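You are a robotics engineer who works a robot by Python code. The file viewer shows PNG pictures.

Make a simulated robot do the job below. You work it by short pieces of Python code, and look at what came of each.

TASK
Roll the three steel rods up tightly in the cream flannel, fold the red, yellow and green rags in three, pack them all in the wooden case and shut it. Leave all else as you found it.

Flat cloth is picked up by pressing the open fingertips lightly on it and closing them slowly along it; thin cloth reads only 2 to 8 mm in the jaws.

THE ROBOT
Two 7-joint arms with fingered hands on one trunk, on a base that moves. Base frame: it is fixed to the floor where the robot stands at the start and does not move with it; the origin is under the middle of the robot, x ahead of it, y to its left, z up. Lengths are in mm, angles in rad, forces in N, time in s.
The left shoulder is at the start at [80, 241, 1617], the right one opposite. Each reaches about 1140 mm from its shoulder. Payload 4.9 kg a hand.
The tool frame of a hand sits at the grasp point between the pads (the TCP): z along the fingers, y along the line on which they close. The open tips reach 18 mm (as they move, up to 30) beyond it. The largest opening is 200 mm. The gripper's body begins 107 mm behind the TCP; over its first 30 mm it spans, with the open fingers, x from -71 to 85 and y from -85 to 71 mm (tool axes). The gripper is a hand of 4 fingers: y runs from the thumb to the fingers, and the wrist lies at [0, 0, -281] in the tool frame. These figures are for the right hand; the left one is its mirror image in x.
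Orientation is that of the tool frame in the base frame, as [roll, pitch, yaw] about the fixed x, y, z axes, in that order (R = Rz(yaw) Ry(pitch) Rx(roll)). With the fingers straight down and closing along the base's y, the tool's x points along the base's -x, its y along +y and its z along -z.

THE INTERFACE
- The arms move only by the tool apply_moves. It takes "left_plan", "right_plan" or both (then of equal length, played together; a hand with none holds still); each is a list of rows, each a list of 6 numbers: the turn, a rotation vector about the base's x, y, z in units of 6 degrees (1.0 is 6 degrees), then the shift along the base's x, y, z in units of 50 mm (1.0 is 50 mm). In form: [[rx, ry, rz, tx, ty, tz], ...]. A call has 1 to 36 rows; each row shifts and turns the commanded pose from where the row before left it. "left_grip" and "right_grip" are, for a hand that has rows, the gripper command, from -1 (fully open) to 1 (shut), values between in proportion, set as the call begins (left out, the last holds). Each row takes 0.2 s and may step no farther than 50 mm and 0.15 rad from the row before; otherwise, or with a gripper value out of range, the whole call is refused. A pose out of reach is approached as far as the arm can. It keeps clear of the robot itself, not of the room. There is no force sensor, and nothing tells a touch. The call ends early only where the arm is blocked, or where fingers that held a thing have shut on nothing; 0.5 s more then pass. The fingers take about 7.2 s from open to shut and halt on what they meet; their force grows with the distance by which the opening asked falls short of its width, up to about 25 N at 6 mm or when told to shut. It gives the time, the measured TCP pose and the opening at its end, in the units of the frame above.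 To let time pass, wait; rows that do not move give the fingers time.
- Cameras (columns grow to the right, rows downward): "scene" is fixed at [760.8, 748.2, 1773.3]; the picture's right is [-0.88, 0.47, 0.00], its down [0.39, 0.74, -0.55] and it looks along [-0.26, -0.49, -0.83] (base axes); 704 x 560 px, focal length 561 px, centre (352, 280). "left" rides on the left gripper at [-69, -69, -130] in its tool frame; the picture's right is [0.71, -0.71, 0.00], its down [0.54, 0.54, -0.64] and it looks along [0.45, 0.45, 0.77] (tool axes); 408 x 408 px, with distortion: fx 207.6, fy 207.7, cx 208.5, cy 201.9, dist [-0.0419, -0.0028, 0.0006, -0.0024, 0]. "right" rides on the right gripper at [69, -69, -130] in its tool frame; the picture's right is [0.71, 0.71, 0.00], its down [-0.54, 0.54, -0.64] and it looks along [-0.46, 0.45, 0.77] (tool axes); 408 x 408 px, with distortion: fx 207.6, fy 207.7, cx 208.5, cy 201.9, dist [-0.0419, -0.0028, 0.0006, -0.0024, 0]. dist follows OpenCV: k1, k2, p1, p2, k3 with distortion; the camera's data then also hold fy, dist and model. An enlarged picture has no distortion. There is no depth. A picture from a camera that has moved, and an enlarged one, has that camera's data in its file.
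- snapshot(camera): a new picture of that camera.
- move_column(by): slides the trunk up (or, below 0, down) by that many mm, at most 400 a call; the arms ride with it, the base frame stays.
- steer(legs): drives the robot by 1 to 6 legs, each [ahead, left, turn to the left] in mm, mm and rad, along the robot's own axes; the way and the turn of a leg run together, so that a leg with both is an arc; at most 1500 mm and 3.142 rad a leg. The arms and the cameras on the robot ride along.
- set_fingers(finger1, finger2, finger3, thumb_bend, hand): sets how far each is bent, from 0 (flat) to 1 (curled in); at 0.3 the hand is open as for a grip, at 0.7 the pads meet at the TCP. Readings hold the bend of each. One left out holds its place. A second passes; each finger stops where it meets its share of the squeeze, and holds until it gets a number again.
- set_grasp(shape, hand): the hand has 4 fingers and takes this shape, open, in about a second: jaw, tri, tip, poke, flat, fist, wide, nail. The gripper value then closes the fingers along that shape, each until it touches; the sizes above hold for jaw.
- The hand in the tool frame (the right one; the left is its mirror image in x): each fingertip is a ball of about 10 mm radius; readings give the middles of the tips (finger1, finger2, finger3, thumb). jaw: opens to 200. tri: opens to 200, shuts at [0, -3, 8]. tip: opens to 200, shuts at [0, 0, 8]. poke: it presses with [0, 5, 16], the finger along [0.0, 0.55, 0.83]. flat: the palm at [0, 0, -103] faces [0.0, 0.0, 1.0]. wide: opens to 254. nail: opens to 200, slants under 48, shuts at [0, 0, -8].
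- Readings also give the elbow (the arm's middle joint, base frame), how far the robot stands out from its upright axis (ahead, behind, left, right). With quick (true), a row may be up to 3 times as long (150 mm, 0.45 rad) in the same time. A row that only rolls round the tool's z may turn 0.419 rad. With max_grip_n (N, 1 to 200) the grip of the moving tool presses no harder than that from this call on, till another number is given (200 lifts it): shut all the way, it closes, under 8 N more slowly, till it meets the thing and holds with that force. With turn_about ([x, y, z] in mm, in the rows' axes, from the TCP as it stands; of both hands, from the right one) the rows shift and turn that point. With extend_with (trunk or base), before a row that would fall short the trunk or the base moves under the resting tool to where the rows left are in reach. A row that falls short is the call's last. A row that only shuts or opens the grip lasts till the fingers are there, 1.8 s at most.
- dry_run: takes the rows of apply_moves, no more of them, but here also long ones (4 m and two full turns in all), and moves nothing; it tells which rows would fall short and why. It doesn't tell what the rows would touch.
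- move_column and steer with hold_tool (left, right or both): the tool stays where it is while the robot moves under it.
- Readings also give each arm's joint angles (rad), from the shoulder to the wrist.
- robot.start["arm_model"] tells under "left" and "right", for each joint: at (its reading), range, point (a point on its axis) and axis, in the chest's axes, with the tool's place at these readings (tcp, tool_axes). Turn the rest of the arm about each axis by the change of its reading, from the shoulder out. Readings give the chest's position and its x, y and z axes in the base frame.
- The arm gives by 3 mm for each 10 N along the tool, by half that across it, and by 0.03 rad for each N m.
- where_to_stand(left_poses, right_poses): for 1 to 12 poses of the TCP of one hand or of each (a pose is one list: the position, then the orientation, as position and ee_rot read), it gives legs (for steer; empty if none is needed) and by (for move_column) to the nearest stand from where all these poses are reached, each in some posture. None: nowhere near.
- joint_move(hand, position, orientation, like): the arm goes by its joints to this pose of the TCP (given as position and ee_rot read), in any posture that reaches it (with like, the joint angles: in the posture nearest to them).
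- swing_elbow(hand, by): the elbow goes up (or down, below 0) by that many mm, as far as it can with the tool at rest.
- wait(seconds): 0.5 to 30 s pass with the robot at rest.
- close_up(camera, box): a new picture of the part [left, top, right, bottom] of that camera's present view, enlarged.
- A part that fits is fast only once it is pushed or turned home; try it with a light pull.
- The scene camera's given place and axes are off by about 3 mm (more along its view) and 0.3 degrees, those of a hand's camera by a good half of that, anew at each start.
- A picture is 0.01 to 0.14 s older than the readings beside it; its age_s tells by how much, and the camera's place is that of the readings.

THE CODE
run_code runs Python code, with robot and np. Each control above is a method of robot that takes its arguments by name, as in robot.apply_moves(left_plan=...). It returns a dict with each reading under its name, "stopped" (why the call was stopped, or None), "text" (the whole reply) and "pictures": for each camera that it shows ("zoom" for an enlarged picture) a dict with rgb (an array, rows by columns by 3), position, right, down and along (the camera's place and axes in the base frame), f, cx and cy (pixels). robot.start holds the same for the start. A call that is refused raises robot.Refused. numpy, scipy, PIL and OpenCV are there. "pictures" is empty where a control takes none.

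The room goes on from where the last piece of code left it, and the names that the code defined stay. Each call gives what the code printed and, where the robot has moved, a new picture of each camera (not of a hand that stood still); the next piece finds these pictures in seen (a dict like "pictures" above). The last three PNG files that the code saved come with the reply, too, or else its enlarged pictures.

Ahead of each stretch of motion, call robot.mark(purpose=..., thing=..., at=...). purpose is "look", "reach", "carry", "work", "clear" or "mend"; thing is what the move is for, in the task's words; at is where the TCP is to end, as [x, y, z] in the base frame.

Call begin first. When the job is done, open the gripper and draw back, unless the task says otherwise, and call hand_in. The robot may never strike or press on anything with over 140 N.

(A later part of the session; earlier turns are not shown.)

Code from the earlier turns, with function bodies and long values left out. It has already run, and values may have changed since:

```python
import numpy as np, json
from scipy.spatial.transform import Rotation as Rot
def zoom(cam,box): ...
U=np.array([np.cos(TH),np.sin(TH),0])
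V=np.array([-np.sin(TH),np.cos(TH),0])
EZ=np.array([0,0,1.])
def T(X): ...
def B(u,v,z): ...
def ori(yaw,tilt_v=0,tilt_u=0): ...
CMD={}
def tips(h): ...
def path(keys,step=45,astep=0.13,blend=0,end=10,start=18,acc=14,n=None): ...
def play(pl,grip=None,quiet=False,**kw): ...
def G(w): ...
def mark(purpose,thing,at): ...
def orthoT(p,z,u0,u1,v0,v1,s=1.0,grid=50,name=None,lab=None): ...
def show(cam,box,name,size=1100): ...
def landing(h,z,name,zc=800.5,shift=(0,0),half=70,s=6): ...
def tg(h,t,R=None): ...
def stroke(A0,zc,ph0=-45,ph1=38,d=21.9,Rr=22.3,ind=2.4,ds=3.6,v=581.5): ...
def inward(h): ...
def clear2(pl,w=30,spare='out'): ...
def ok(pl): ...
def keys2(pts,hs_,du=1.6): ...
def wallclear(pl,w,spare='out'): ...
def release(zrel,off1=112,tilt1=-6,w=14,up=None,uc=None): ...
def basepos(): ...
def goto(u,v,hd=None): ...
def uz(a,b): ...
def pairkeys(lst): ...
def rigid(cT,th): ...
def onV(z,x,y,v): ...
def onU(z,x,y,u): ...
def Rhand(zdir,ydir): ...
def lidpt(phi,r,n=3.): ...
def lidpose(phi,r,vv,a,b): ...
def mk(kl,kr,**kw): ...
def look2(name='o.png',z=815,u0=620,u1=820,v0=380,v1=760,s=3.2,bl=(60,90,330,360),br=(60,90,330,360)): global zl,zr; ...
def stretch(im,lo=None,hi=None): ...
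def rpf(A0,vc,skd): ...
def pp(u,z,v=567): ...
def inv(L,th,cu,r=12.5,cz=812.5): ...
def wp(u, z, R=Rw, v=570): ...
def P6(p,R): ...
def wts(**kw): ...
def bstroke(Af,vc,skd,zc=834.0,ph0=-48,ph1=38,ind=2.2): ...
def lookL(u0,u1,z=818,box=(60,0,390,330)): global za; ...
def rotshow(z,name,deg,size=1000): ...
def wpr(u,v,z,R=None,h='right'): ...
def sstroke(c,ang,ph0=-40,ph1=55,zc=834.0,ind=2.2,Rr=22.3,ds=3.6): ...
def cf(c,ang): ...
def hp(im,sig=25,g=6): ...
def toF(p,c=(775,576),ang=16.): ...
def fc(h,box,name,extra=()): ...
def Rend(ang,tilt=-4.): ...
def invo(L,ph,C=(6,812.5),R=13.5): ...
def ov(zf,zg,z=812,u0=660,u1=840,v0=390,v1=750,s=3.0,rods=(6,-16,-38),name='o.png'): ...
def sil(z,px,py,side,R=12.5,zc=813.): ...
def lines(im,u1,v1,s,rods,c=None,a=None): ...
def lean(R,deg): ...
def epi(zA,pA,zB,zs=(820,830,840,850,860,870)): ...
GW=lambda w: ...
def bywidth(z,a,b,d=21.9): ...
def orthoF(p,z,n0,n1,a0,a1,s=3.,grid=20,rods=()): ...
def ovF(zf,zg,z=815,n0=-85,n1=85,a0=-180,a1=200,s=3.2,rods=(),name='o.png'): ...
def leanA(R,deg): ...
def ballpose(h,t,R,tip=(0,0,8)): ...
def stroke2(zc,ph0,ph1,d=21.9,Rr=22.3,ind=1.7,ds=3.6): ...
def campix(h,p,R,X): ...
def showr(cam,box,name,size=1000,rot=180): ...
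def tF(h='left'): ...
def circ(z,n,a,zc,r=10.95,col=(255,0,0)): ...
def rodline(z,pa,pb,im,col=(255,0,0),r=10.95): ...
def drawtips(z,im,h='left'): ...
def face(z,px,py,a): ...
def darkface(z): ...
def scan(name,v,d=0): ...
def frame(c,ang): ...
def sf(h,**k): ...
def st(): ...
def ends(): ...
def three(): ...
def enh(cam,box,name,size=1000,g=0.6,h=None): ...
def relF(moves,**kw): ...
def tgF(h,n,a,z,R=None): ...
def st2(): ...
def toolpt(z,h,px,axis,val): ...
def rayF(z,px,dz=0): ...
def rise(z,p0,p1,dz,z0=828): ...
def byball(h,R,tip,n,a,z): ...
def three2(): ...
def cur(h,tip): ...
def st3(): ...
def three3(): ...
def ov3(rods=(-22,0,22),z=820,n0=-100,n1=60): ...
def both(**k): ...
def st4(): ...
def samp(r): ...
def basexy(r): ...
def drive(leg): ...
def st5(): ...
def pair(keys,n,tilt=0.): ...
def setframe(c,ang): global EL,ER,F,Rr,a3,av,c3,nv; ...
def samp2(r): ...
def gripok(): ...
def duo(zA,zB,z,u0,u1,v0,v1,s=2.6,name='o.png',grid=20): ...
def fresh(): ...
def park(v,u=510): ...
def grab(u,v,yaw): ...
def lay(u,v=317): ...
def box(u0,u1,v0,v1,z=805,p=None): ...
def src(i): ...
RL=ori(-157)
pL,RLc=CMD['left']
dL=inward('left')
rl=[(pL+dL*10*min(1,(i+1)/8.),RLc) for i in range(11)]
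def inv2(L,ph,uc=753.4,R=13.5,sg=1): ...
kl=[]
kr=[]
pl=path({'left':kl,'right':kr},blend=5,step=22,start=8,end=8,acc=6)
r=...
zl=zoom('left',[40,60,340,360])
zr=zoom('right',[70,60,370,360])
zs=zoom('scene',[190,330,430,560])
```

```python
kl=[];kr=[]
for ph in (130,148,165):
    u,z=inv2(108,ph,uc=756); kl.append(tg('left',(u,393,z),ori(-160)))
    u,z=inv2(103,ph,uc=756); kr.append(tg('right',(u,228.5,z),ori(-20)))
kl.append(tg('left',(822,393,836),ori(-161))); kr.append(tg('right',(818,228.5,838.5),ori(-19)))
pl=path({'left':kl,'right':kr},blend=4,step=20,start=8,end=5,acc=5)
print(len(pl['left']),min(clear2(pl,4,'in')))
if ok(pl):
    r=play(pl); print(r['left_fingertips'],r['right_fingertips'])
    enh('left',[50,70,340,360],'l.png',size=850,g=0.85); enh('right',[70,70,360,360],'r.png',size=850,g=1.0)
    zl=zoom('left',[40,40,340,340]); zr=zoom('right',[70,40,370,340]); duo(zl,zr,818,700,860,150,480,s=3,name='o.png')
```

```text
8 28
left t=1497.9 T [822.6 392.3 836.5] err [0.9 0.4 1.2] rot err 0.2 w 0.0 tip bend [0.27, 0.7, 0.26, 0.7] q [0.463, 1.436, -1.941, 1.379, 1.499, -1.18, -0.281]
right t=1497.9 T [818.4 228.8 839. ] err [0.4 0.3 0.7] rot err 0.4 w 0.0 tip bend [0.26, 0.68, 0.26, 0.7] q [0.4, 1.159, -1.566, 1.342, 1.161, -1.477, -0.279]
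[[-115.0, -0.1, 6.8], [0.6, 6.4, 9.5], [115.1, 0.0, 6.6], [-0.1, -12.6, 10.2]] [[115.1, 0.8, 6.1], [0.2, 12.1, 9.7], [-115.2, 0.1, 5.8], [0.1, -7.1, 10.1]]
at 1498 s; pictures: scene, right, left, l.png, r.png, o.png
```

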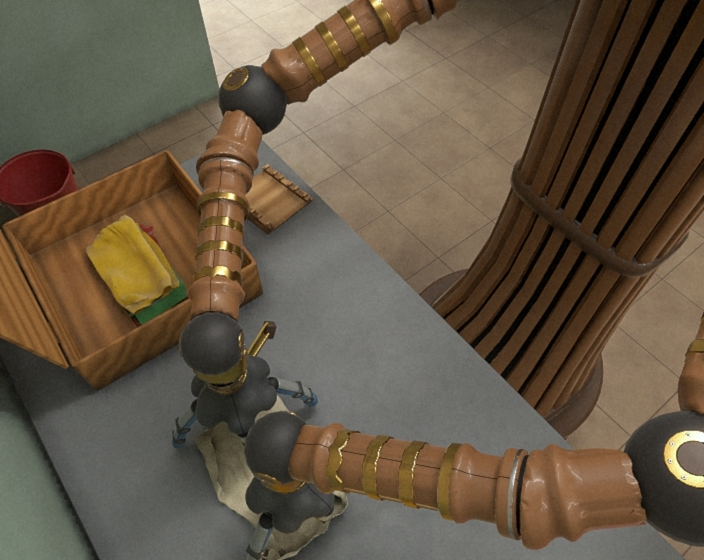

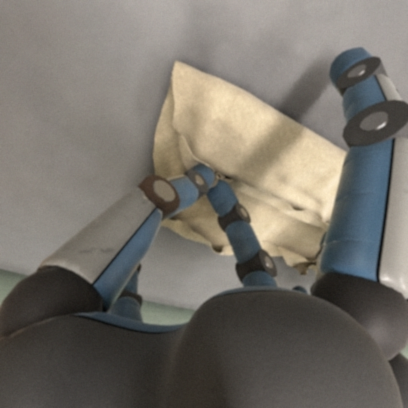

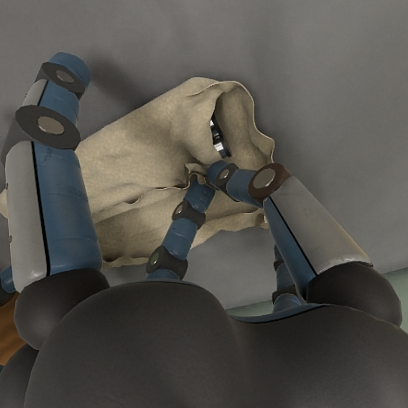

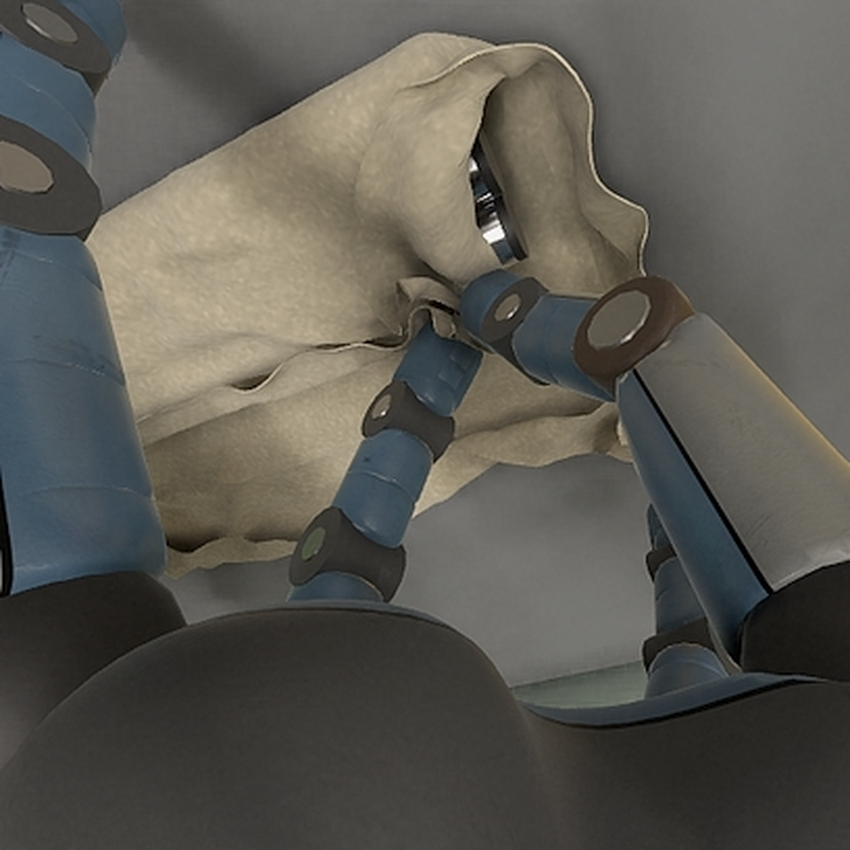

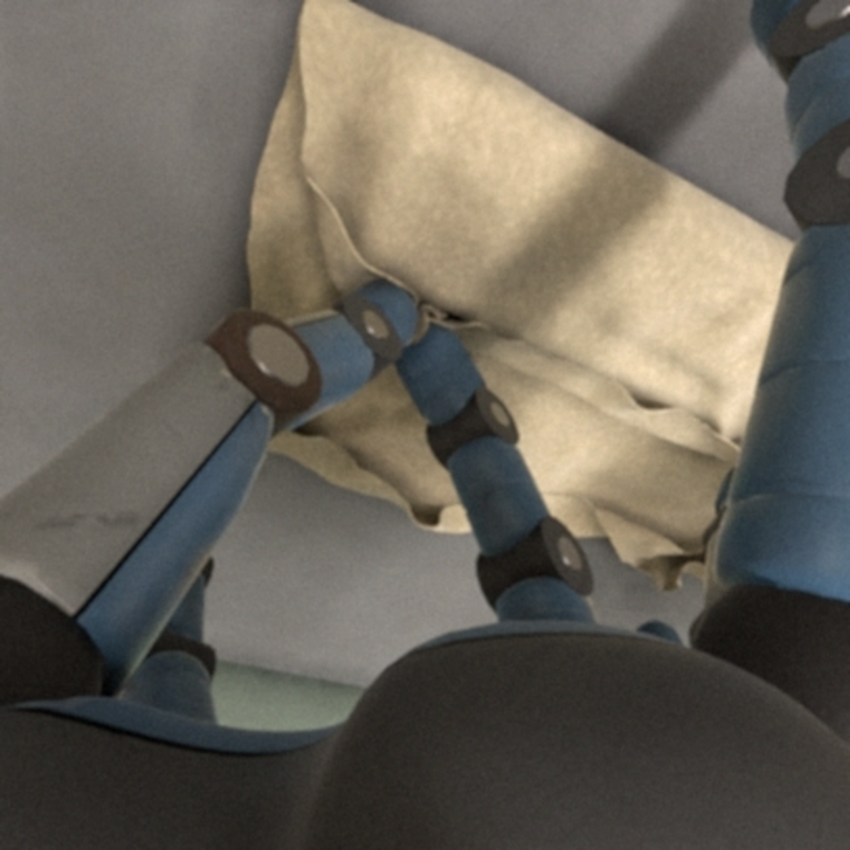

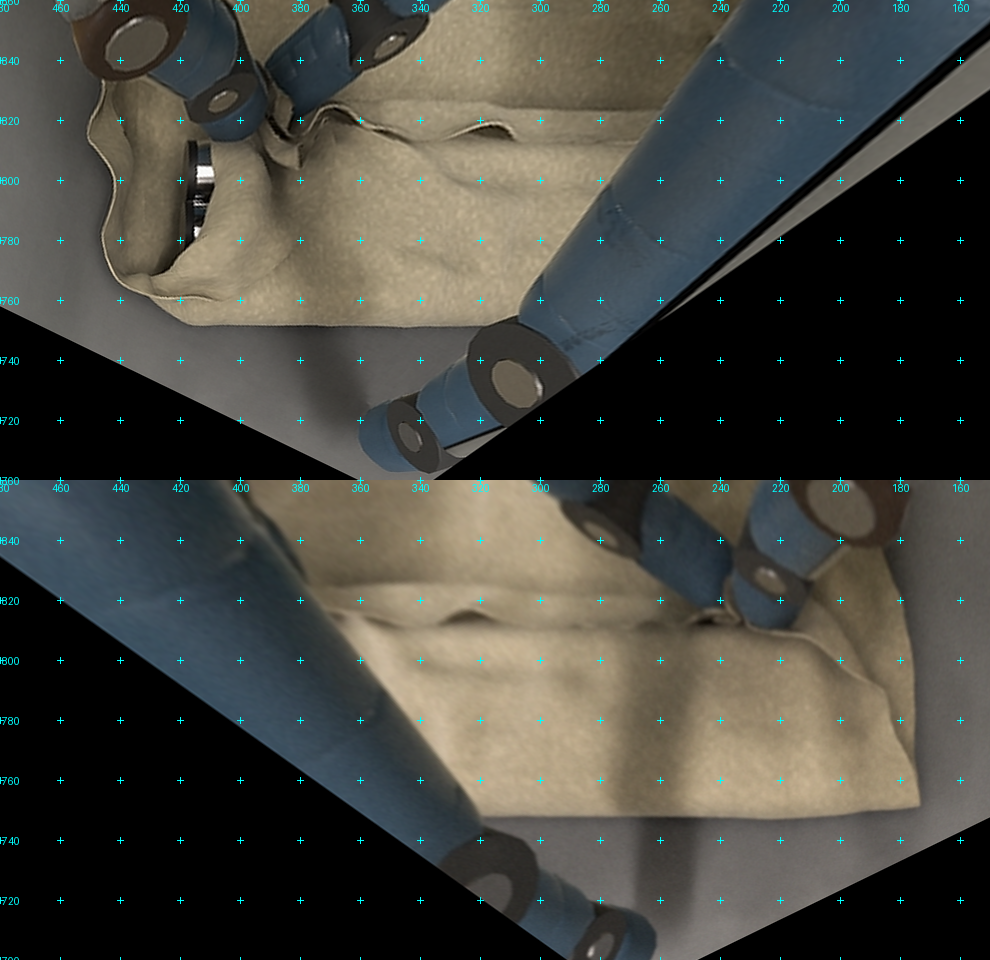

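```python
pL,RLc=CMD['left'];pR,RRc=CMD['right'];dL=inward('left');dR=inward('right')
rl=[];rr=[]
for i in range(8):
    f=min(1,(i+1)/7); g=min(1,(i+1)/4)
    rl.append((pL+V*17*f+U*9*g-EZ*5*g,RLc)); rr.append((pR-V*17*f+U*13*g-EZ*7*g,RRc))
for z in (5,14,24,30):
    rl.append((rl[7][0]+EZ*z+U*z*0.25,RLc)); rr.append((rr[7][0]+EZ*z+U*z*0.25,RRc))
mark('clear','cream flannel',B(838,212,861))
r=play({'left':rl,'right':rr},grip={'left':G(42),'right':G(42)}); fresh()
zl=zoom('left',[40,40,340,340]); zr=zoom('right',[70,40,370,340]); duo(zl,zr,815,720,950,150,480,s=2.8,name='o.png')
enh('left',[50,50,340,340],'l.png',size=850,g=0.85); enh('right',[70,40,360,330],'r.png',size=850,g=1.0)
```

```text
left t=1500.8 T [839.1 409.9 860. ] err [ 0.8  0.9 -0.3] rot err 0.2 w 42.1 tip bend [0.0, 0.62, 0.0, 0.61] q [0.48, 1.466, -1.92, 1.36, 1.534, -1.203, -0.33]
right t=1500.8 T [839.2 212.  860.7] err [ 0.7  0.5 -0.6] rot err 0.3 w 41.7 tip bend [0.0, 0.62, 0.0, 0.62] q [0.398, 1.185, -1.529, 1.299, 1.185, -1.508, -0.333]
at 1501 s; pictures: scene, right, left, o.png, l.png, r.png
```

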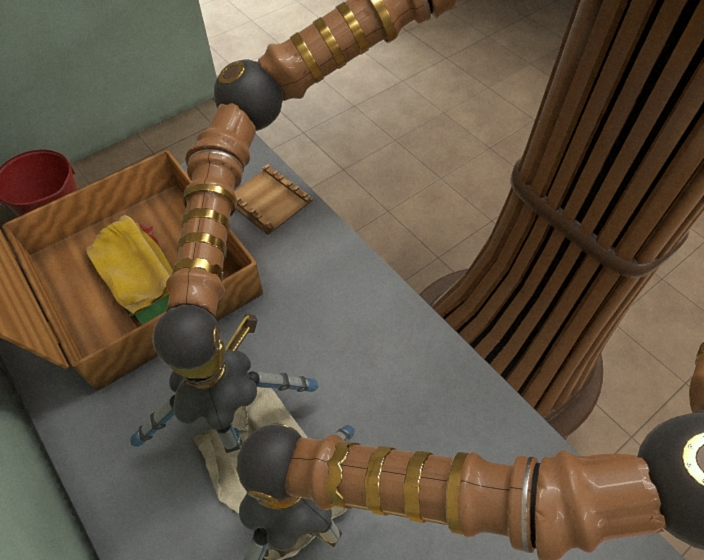

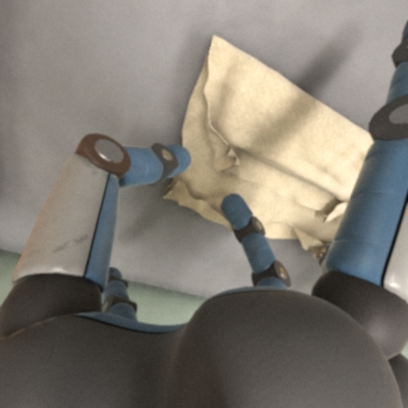

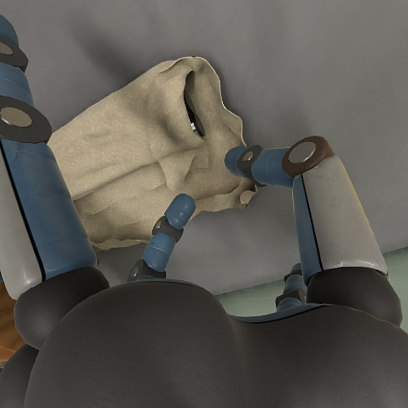

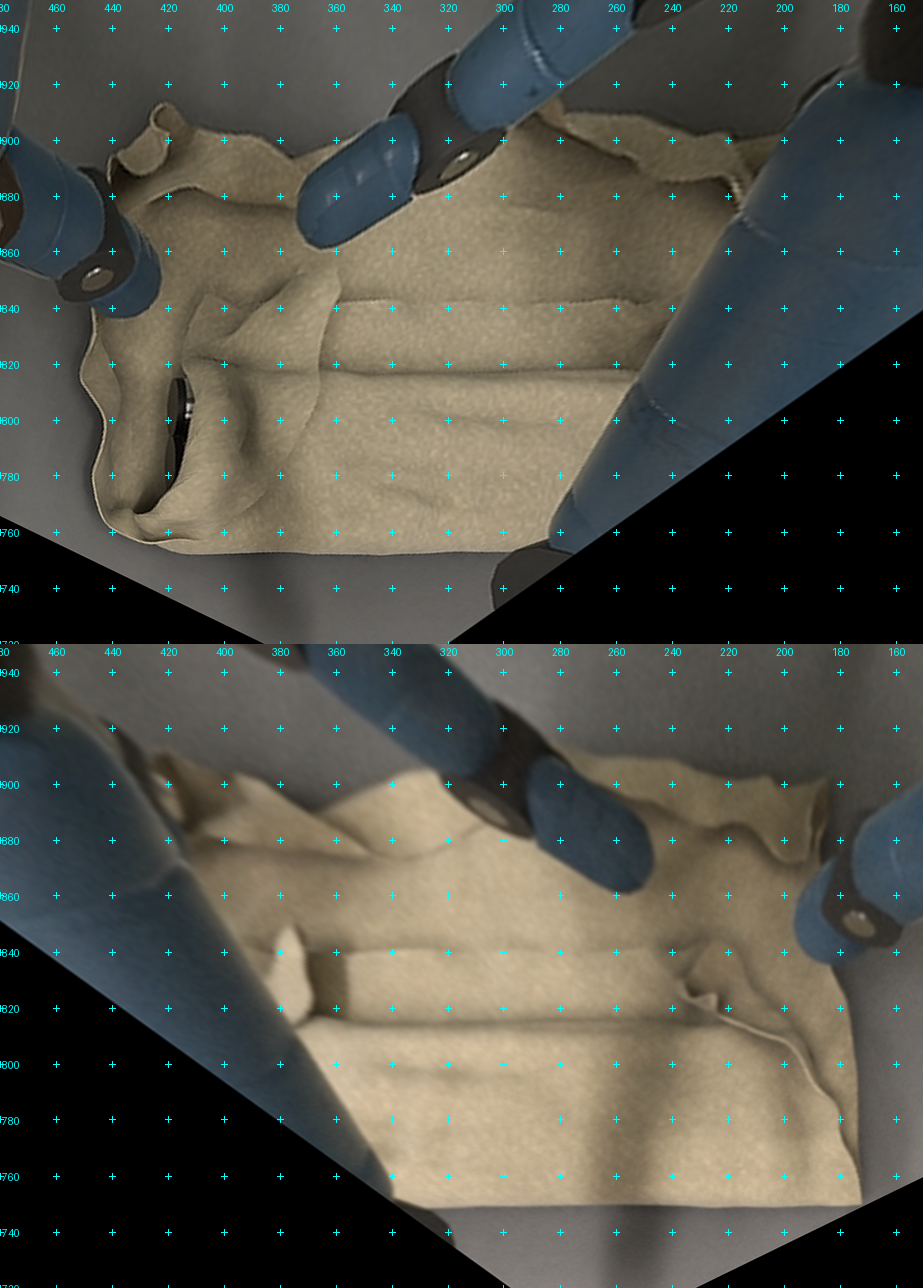

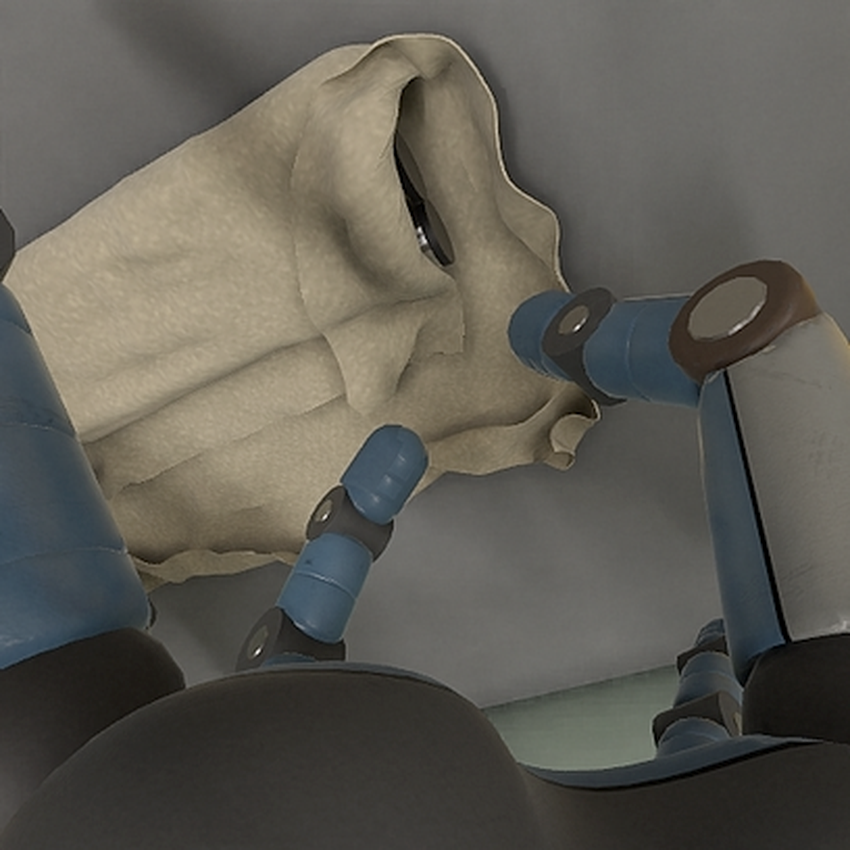

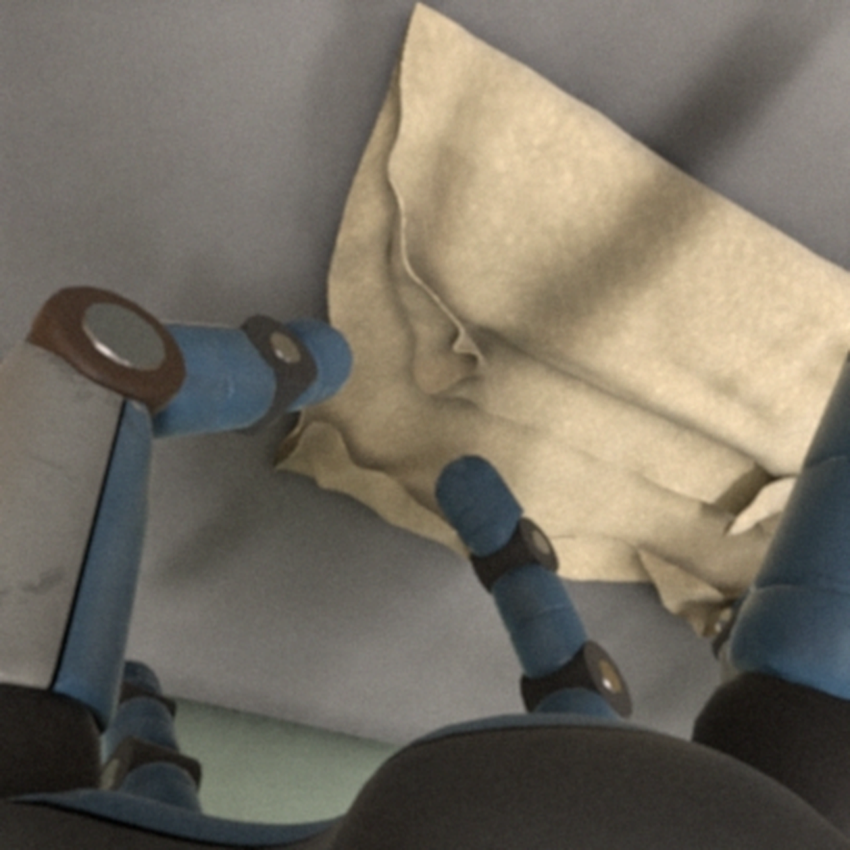

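```python
for a in ((-35,8),(-45,15),(-50,20)):
    pts,adv=stroke(0.,833.7,ph0=a[0],ph1=a[1],ind=1.7,ds=4.2); print(a,adv,len(pts),np.round(pts,1).tolist())
print(tips('left').round(1),tips('right').round(1))
zs=zoom('scene',[190,340,400,550]); orthoT(zs,812.5,700,950,150,490,s=2.8,grid=20,name='s.png')
```

```text
(-35, 8) 62.51994148298505 16 [[-12.8, 828.0], [-5.0, 830.0], [3.1, 831.4], [11.4, 832.0], [19.7, 831.9], [27.9, 831.4], [35.9, 830.6], [43.9, 831.4], [52.1, 831.9], [60.4, 832.0], [68.7, 831.7], [76.8, 831.0], [84.7, 831.0], [92.8, 831.7], [101.1, 832.0], [109.4, 831.8]]
(-45, 15) 69.13648467729554 18 [[-15.8, 825.5], [-8.6, 828.1], [-1.0, 830.1], [6.9, 831.4], [15.0, 832.0], [23.1, 831.9], [31.2, 831.5], [39.0, 830.7], [46.7, 831.3], [54.7, 831.8], [62.8, 832.0], [70.9, 831.8], [78.9, 831.2], [86.6, 830.8], [94.5, 831.5], [102.5, 831.9], [110.6, 831.9], [118.7, 831.2]]
(-50, 20) 73.02856890924289 19 [[-17.1, 824.0], [-10.1, 826.9], [-2.7, 829.2], [5.0, 830.8], [13.0, 831.8], [21.1, 832.0], [29.2, 831.7], [37.1, 831.1], [44.8, 830.9], [52.6, 831.6], [60.7, 832.0], [68.8, 831.9], [76.8, 831.6], [84.7, 830.8], [92.4, 831.2], [100.3, 831.8], [108.4, 832.0], [116.5, 831.7], [124.5, 830.7]]
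[[699.9 361.9 873.3]
 [849.6 380.7 852. ]
 [973.9 456.1 870.3]
 [829.7 438.9 851.8]] [[700.5 259.6 874.2]
 [849.2 239.9 852.3]
 [977.4 163.8 873.8]
 [828.9 182.3 853.2]]
at 1501 s; pictures: s.png
```

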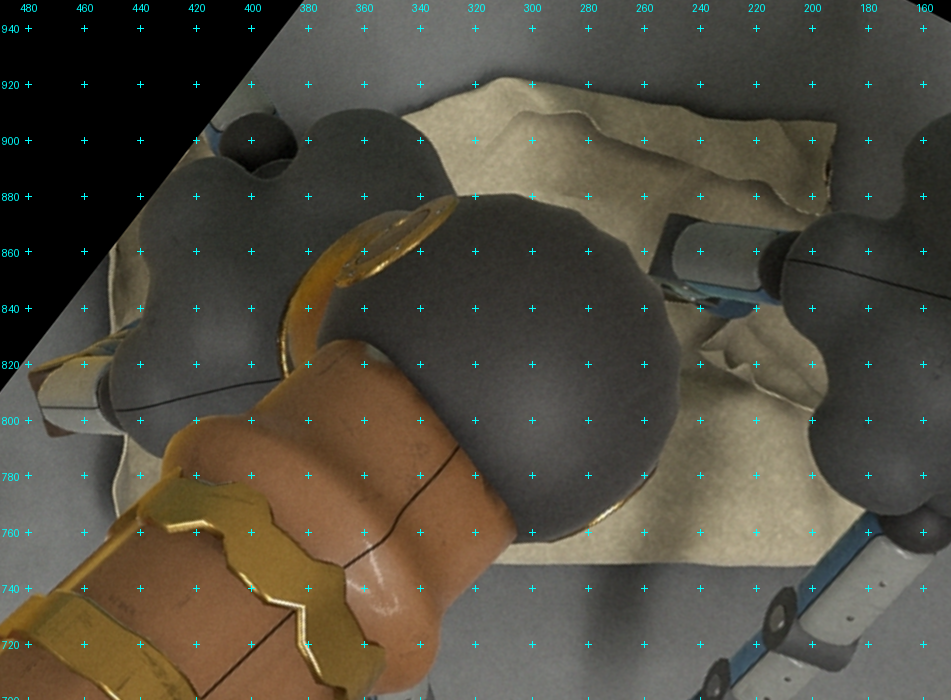

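```python
def strk(ph0,ph1,zc,ind,Rr_=22.3,n=7):
    out=[]
    for a in np.radians(np.linspace(ph0,ph1,n)):
        x=Rr_*(a-np.radians(ph0)); out.append((x+Rr_*np.sin(a), zc-Rr_*(1-np.cos(a))*(1 if a<0 else 0.6)-ind))
    return out
pts=strk(-33,30,833.3,1.6,n=8); X0,z0=pts[0]; X1,z1=pts[-1]
seq=[(X0-17,z0+20),(X0-7,z0+15),(X0-3,z0+8),(X0-1,z0+3)]+pts+[(X1+1,z1+5),(X1,z1+14),(X1-6,z1+24)]
TF=(0,31,8); RL=ori(-165); RR=ori(-15)
pl={'left':[ballpose('left',(805.8-X,373,z+0.7),RL,TF) for X,z in seq],'right':[ballpose('right',(805.0-X,251,z),RR,TF) for X,z in seq]}
print(np.round(pts,1).tolist(),clear2(pl,42))
mark('work','cream flannel with the three steel rods',B(765,222,840))
if ok(pl) and min(clear2(pl,42))>=12:
    play({h:pl[h][:12] for h in pl}); print(tips('left')[[1,3]].round(1),tips('right')[[1,3]].round(1))
    zl=zoom('left',[40,40,340,340]); zr=zoom('right',[70,40,370,340]); duo(zl,zr,812,690,920,150,480,s=2.8,name='o.png')
```

```text
[[-12.1, 828.1], [-5.6, 829.8], [1.2, 830.9], [8.2, 831.6], [15.2, 831.7], [22.2, 831.4], [29.0, 830.8], [35.7, 829.9]] [30, 30, 30, 30, 30, 30, 30, 30, 30, 30, 30, 30, 30, 30, 30]
left t=1503.8 T [762.  402.8 839.5] err [0.7 0.8 0.6] rot err 0.2 w 42.1 tip bend [0.0, 0.62, 0.0, 0.61] q [0.555, 1.471, -1.988, 1.602, 1.445, -1.154, -0.213]
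right t=1503.8 T [760.6 220.7 839.2] err [-0.   0.2  0.7] rot err 0.1 w 42.1 tip bend [0.0, 0.62, 0.0, 0.62] q [0.503, 1.134, -1.623, 1.55, 1.131, -1.51, -0.237]
[[769.7 374.6 831.8]
 [754.8 432.4 831.2]] [[767.7 249.9 831.6]
 [752.5 190.4 831.6]]
at 1504 s; pictures: scene, right, left, o.png
```

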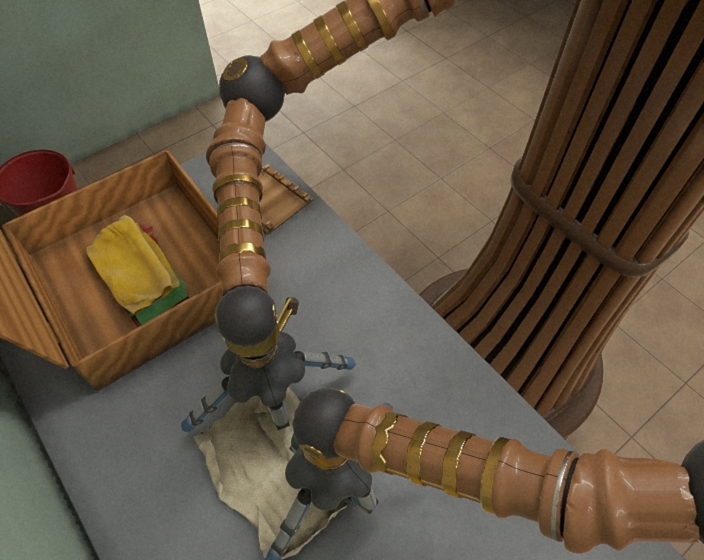

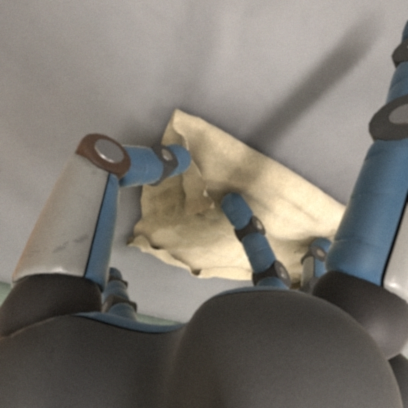

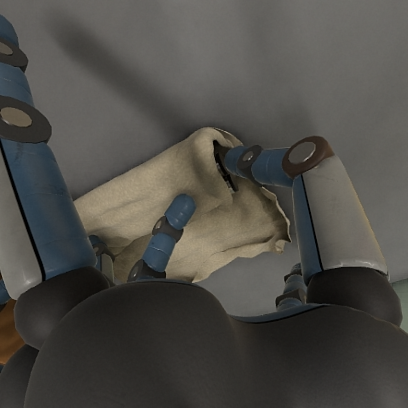

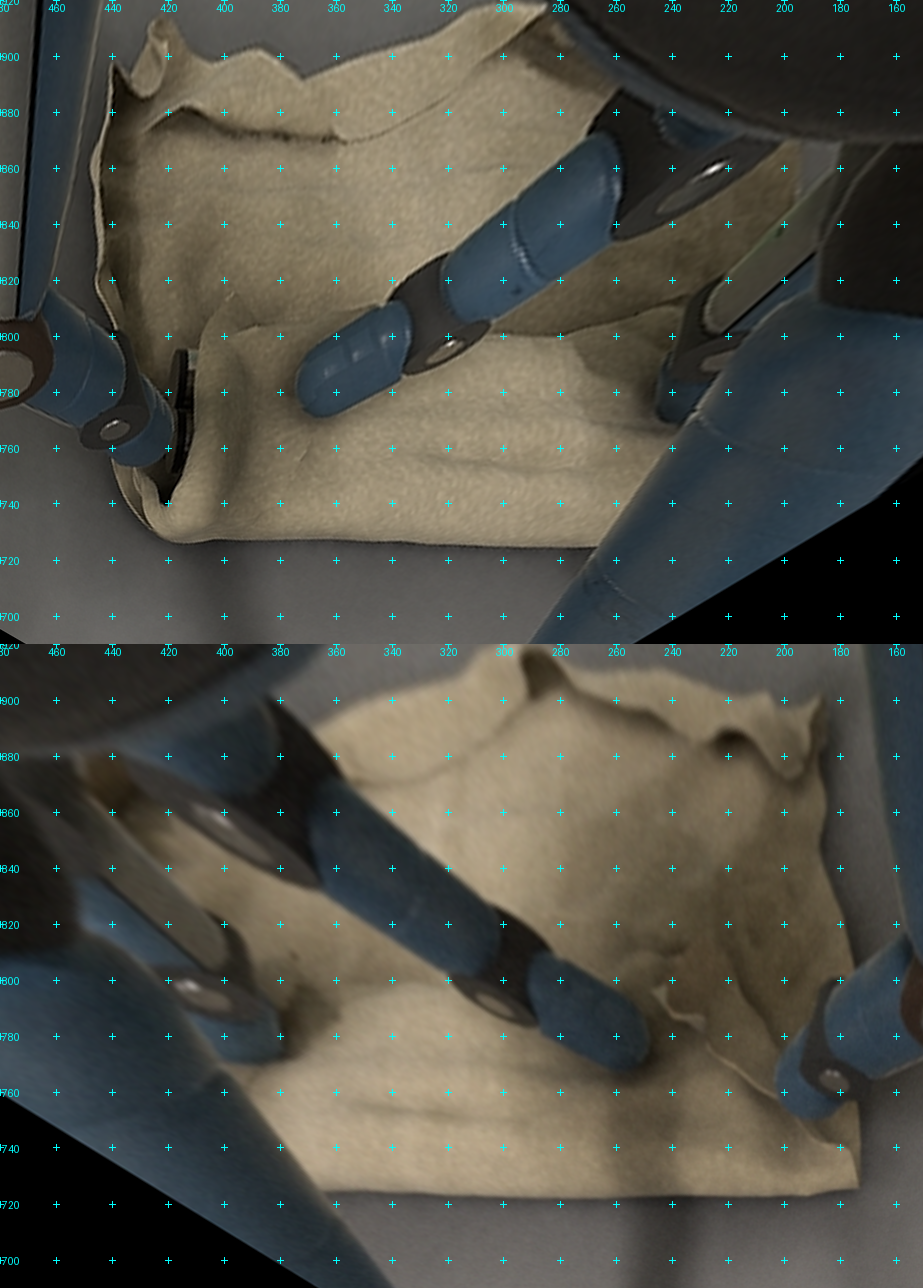

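```python
RL=ori(-198); RR=ori(18)
kl=[tg('left',(761,403,858),ori(-165)),tg('left',(820,408,875),ori(-180)),tg('left',(890,410,862),RL)]
kr=[tg('right',(760,220,858),ori(-15)),tg('right',(820,216,875),ori(0)),tg('right',(885,214,862),RR)]
pl=path({'left':kl,'right':kr},blend=7,step=32,start=8,end=6,acc=8); print(clear2(pl,46))
mark('reach','cream flannel',B(885,214,819))
if ok(pl):
    play(pl); fresh()
    zl=zoom('left',[60,30,360,330]); zr=zoom('right',[50,30,350,330]); duo(zl,zr,808,820,960,150,470,s=3.6,name='o.png',grid=10)
    enh('left',[110,70,310,270],'l.png',size=850,g=0.85); enh('right',[100,70,300,270],'r.png',size=850,g=1.0)
```

```text
[27, 28, 29, 31, 34, 37, 40, 42, 43]
left t=1506.6 T [890.2 409.8 862.2] err [ 1.1  0.7 -0.1] rot err 0.3 w 42.8 tip bend [0.0, 0.62, 0.0, 0.61] q [0.386, 1.45, -1.899, 1.136, 1.593, -1.222, -1.121]
right t=1506.6 T [884.8 214.4 862.1] err [ 0.4  0.8 -0.5] rot err 0.3 w 42.3 tip bend [0.0, 0.61, 0.0, 0.62] q [0.307, 1.251, -1.56, 1.096, 1.278, -1.433, -1.084]
at 1507 s; pictures: scene, right, left, o.png, l.png, r.png
```

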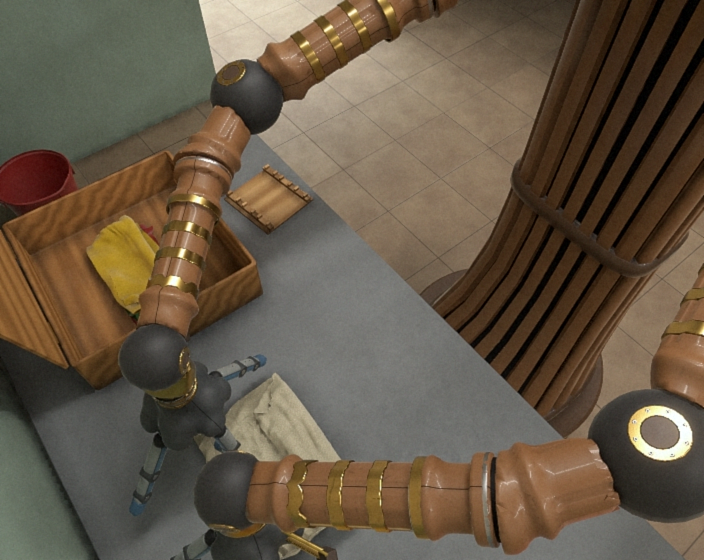

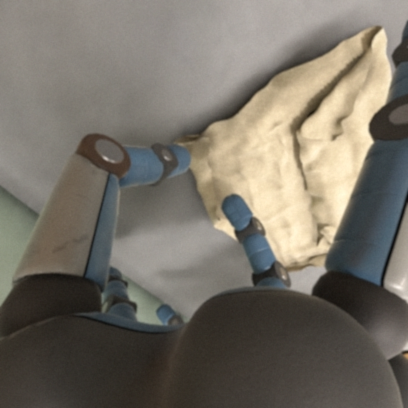

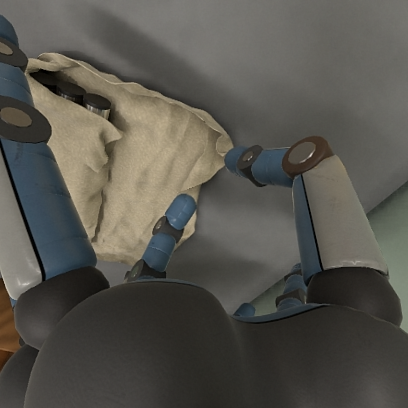

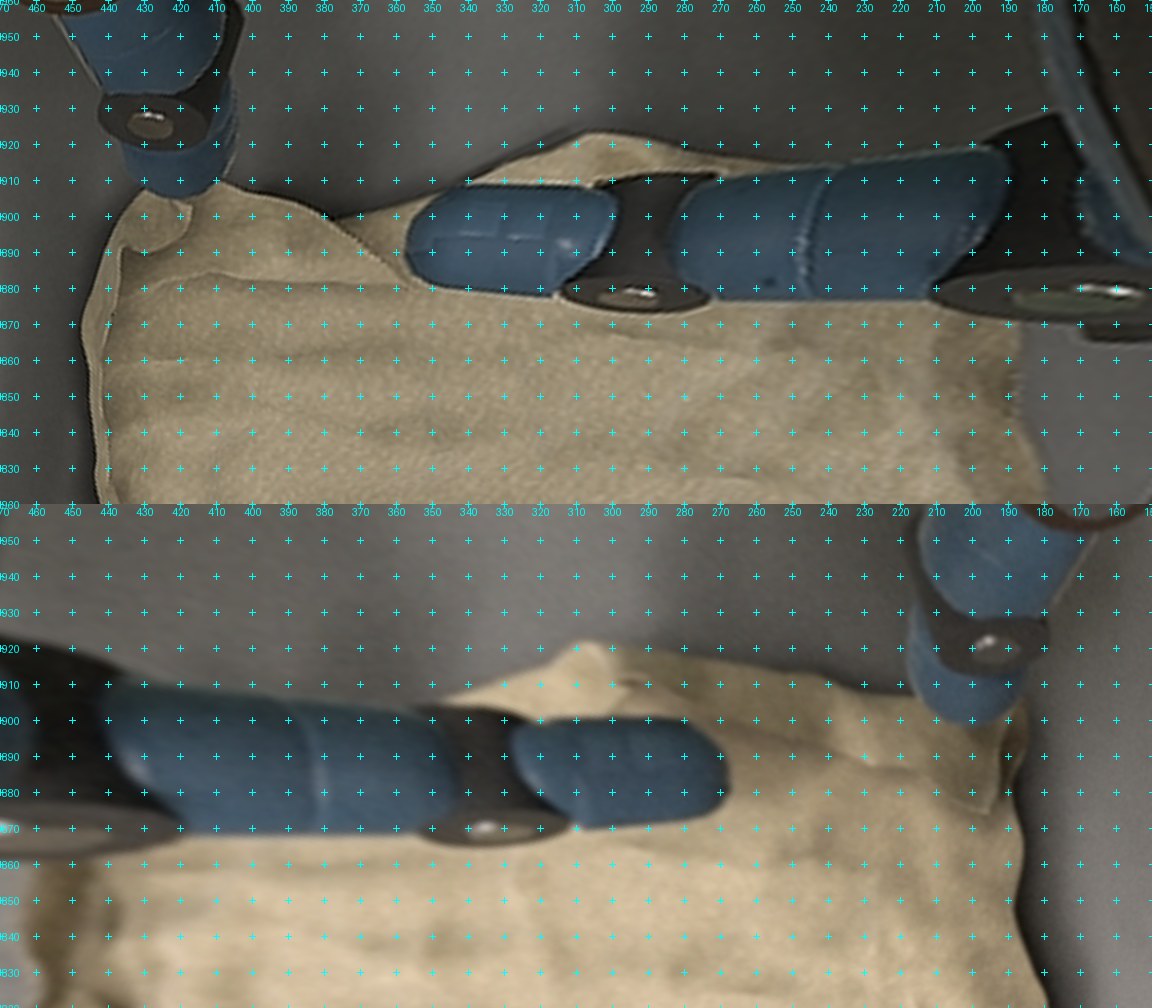

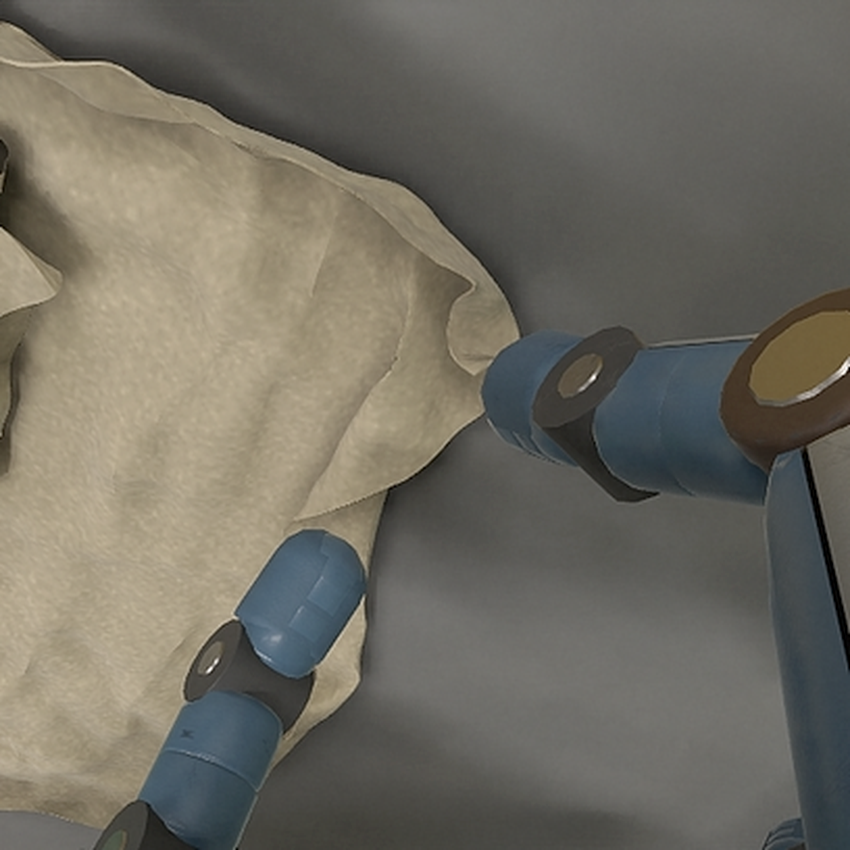

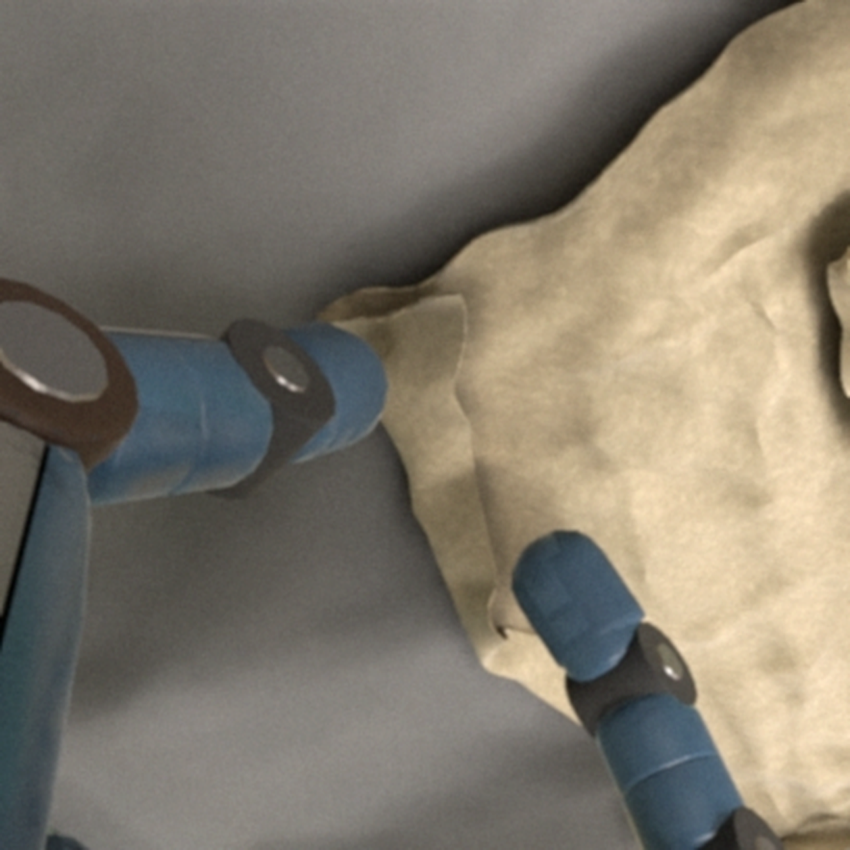

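```python
def oriT(yaw,tilt):
    R=ori(yaw); a=R.apply([0,1,0]); 
    if a@V<0: a=-a
    return Rot.from_rotvec(a*np.radians(tilt))*R
RR=oriT(-16.6,4.5); RL=oriT(-180,4.5); RR2=oriT(-1,3.3); RL2=oriT(-180,3.0)
TC=(0,0,8)
pl=path({'left':[ballpose('left',(892,424,850),RL,TC),ballpose('left',(892,424,828),RL,TC)],'right':[ballpose('right',(891,234.5,850),RR,TC),ballpose('right',(891,234.5,828),RR,TC)]},blend=8,step=25,start=10,end=6,acc=6)
pl2={'left':pl['left']+[ballpose('left',(892,424,811),RL,TC),ballpose('left',(932,424,810.3),RL2,TC)],'right':pl['right']+[ballpose('right',(891,234.5,811),RR,TC),ballpose('right',(937,232,810.3),RR2,TC)]}
print(clear2(pl2,50))
if ok(pl2):
    play(pl,grip={'left':G(44),'right':G(50)}); fresh(); print(tips('left').round(1),tips('right').round(1))
    zr=zoom('right',[60,20,360,320]); landing('right',zr,'r.png',zc=806,half=70,s=6)
    zl=zoom('left',[50,20,350,320]); landing('left',zl,'l.png',zc=806,half=70,s=6)
```

```text
[39, 36, 34, 32, 32, 34, 35, 35, 35, 35, 31]
left t=1509.0 T [892.6 423.8 835.9] err [ 1.   0.6 -0.2] rot err 0.1 w 45.3 tip bend [0.0, 0.61, 0.0, 0.61] q [0.344, 1.4, -1.888, 0.981, 1.651, -1.272, -0.927]
right t=1509.0 T [891.3 233.9 835.9] err [ 0.2  0.4 -0.6] rot err 0.1 w 49.4 tip bend [0.0, 0.6, 0.0, 0.6] q [0.195, 1.213, -1.482, 0.887, 1.299, -1.45, -0.59]
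[[ 746.9  424.3  860.6]
 [ 892.2  391.5  828.2]
 [1035.5  423.2  835.1]
 [ 892.2  455.6  827.8]] [[ 752.1  274.7  860.6]
 [ 900.3  266.4  827.6]
 [1032.2  191.8  837.7]
 [ 880.8  199.7  827.9]]
at 1509 s; pictures: scene, right, left, r.png, l.png
```

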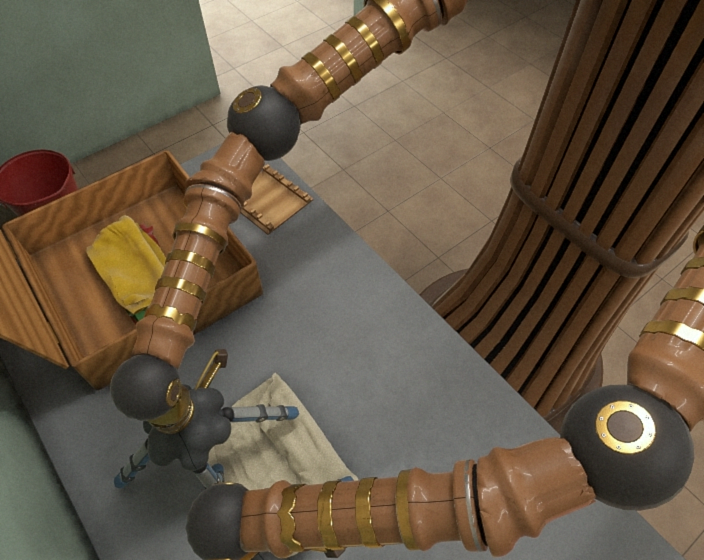

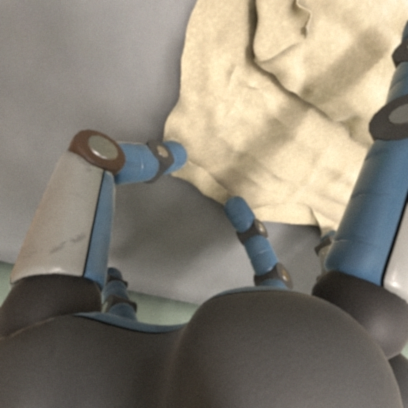

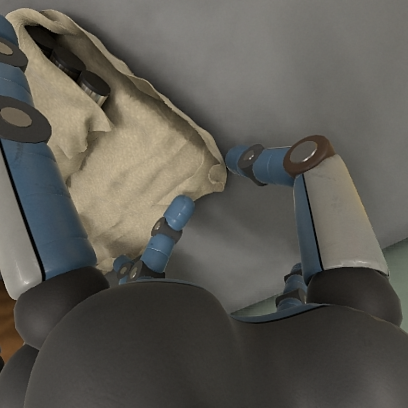

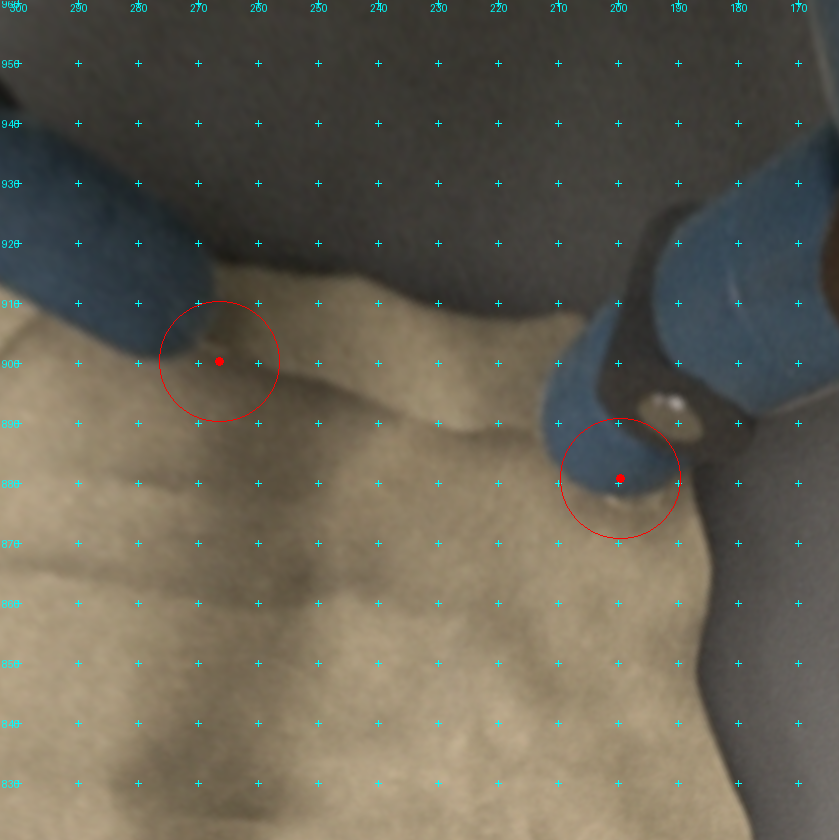

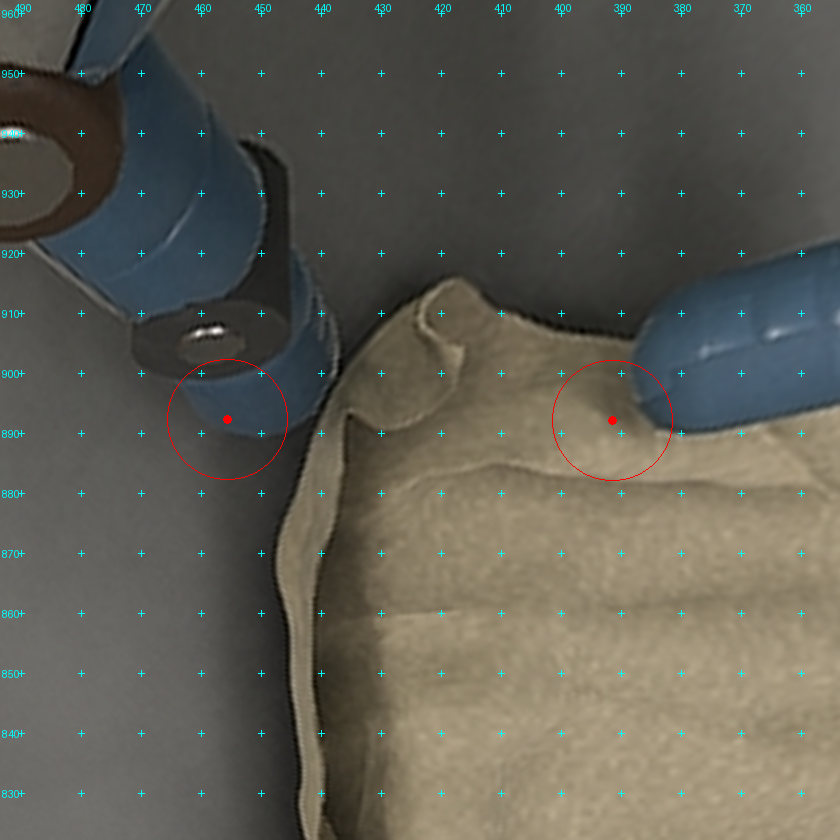

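```python
RR=oriT(-17.5,4.5)
play(path({'left':[ballpose('left',(894,423,811.8),RL,TC)],'right':[ballpose('right',(894.8,234.5,811.0),RR,TC)]},n=4),quiet=True); print(tips('left').round(1),tips('right').round(1))
mark('work','cream flannel',B(934,232,818))
pl=path({'left':[ballpose('left',(932,423,810.2),RL2,TC)],'right':[ballpose('right',(934,232,810.0),RR2,TC)]},step=8,start=4,end=4,acc=2)
play(pl); print(tips('left').round(1),tips('right').round(1))
zl=zoom('left',[60,30,360,330]); zr=zoom('right',[50,30,350,330]); duo(zl,zr,805,830,970,150,470,s=3.6,name='o.png',grid=10)
enh('left',[110,70,310,270],'l.png',size=850,g=0.85); enh('right',[100,70,300,270],'r.png',size=850,g=1.0)
```

```text
[[ 748.8  424.3  844.9]
 [ 894.   391.3  812.5]
 [1037.4  422.7  819.4]
 [ 894.2  455.4  812.1]] [[ 757.6  276.9  845.5]
 [ 905.5  266.   811.9]
 [1036.2  189.2  821.7]
 [ 885.2  201.5  811.9]]
left t=1512.0 T [933.  423.9 820. ] err [1.6 1.4 1.6] rot err 0.1 w 42.8 tip bend [0.0, 0.61, 0.0, 0.61] q [0.225, 1.353, -1.862, 0.714, 1.67, -1.258, -1.072]
right t=1512.0 T [936.1 232.6 819.9] err [1.8 1.  1.3] rot err 0.3 w 51.0 tip bend [0.0, 0.6, 0.0, 0.6] q [-0.024, 1.239, -1.429, 0.438, 1.328, -1.379, -1.086]
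[[ 786.7  424.3  840.6]
 [ 932.3  392.6  811.7]
 [1075.9  423.3  823.2]
 [ 932.7  455.1  812.1]] [[ 790.6  235.2  842. ]
 [ 936.1  267.6  812.4]
 [1083.   229.1  824.4]
 [ 934.8  198.7  811.4]]
at 1512 s; pictures: scene, right, left, o.png, l.png, r.png
```

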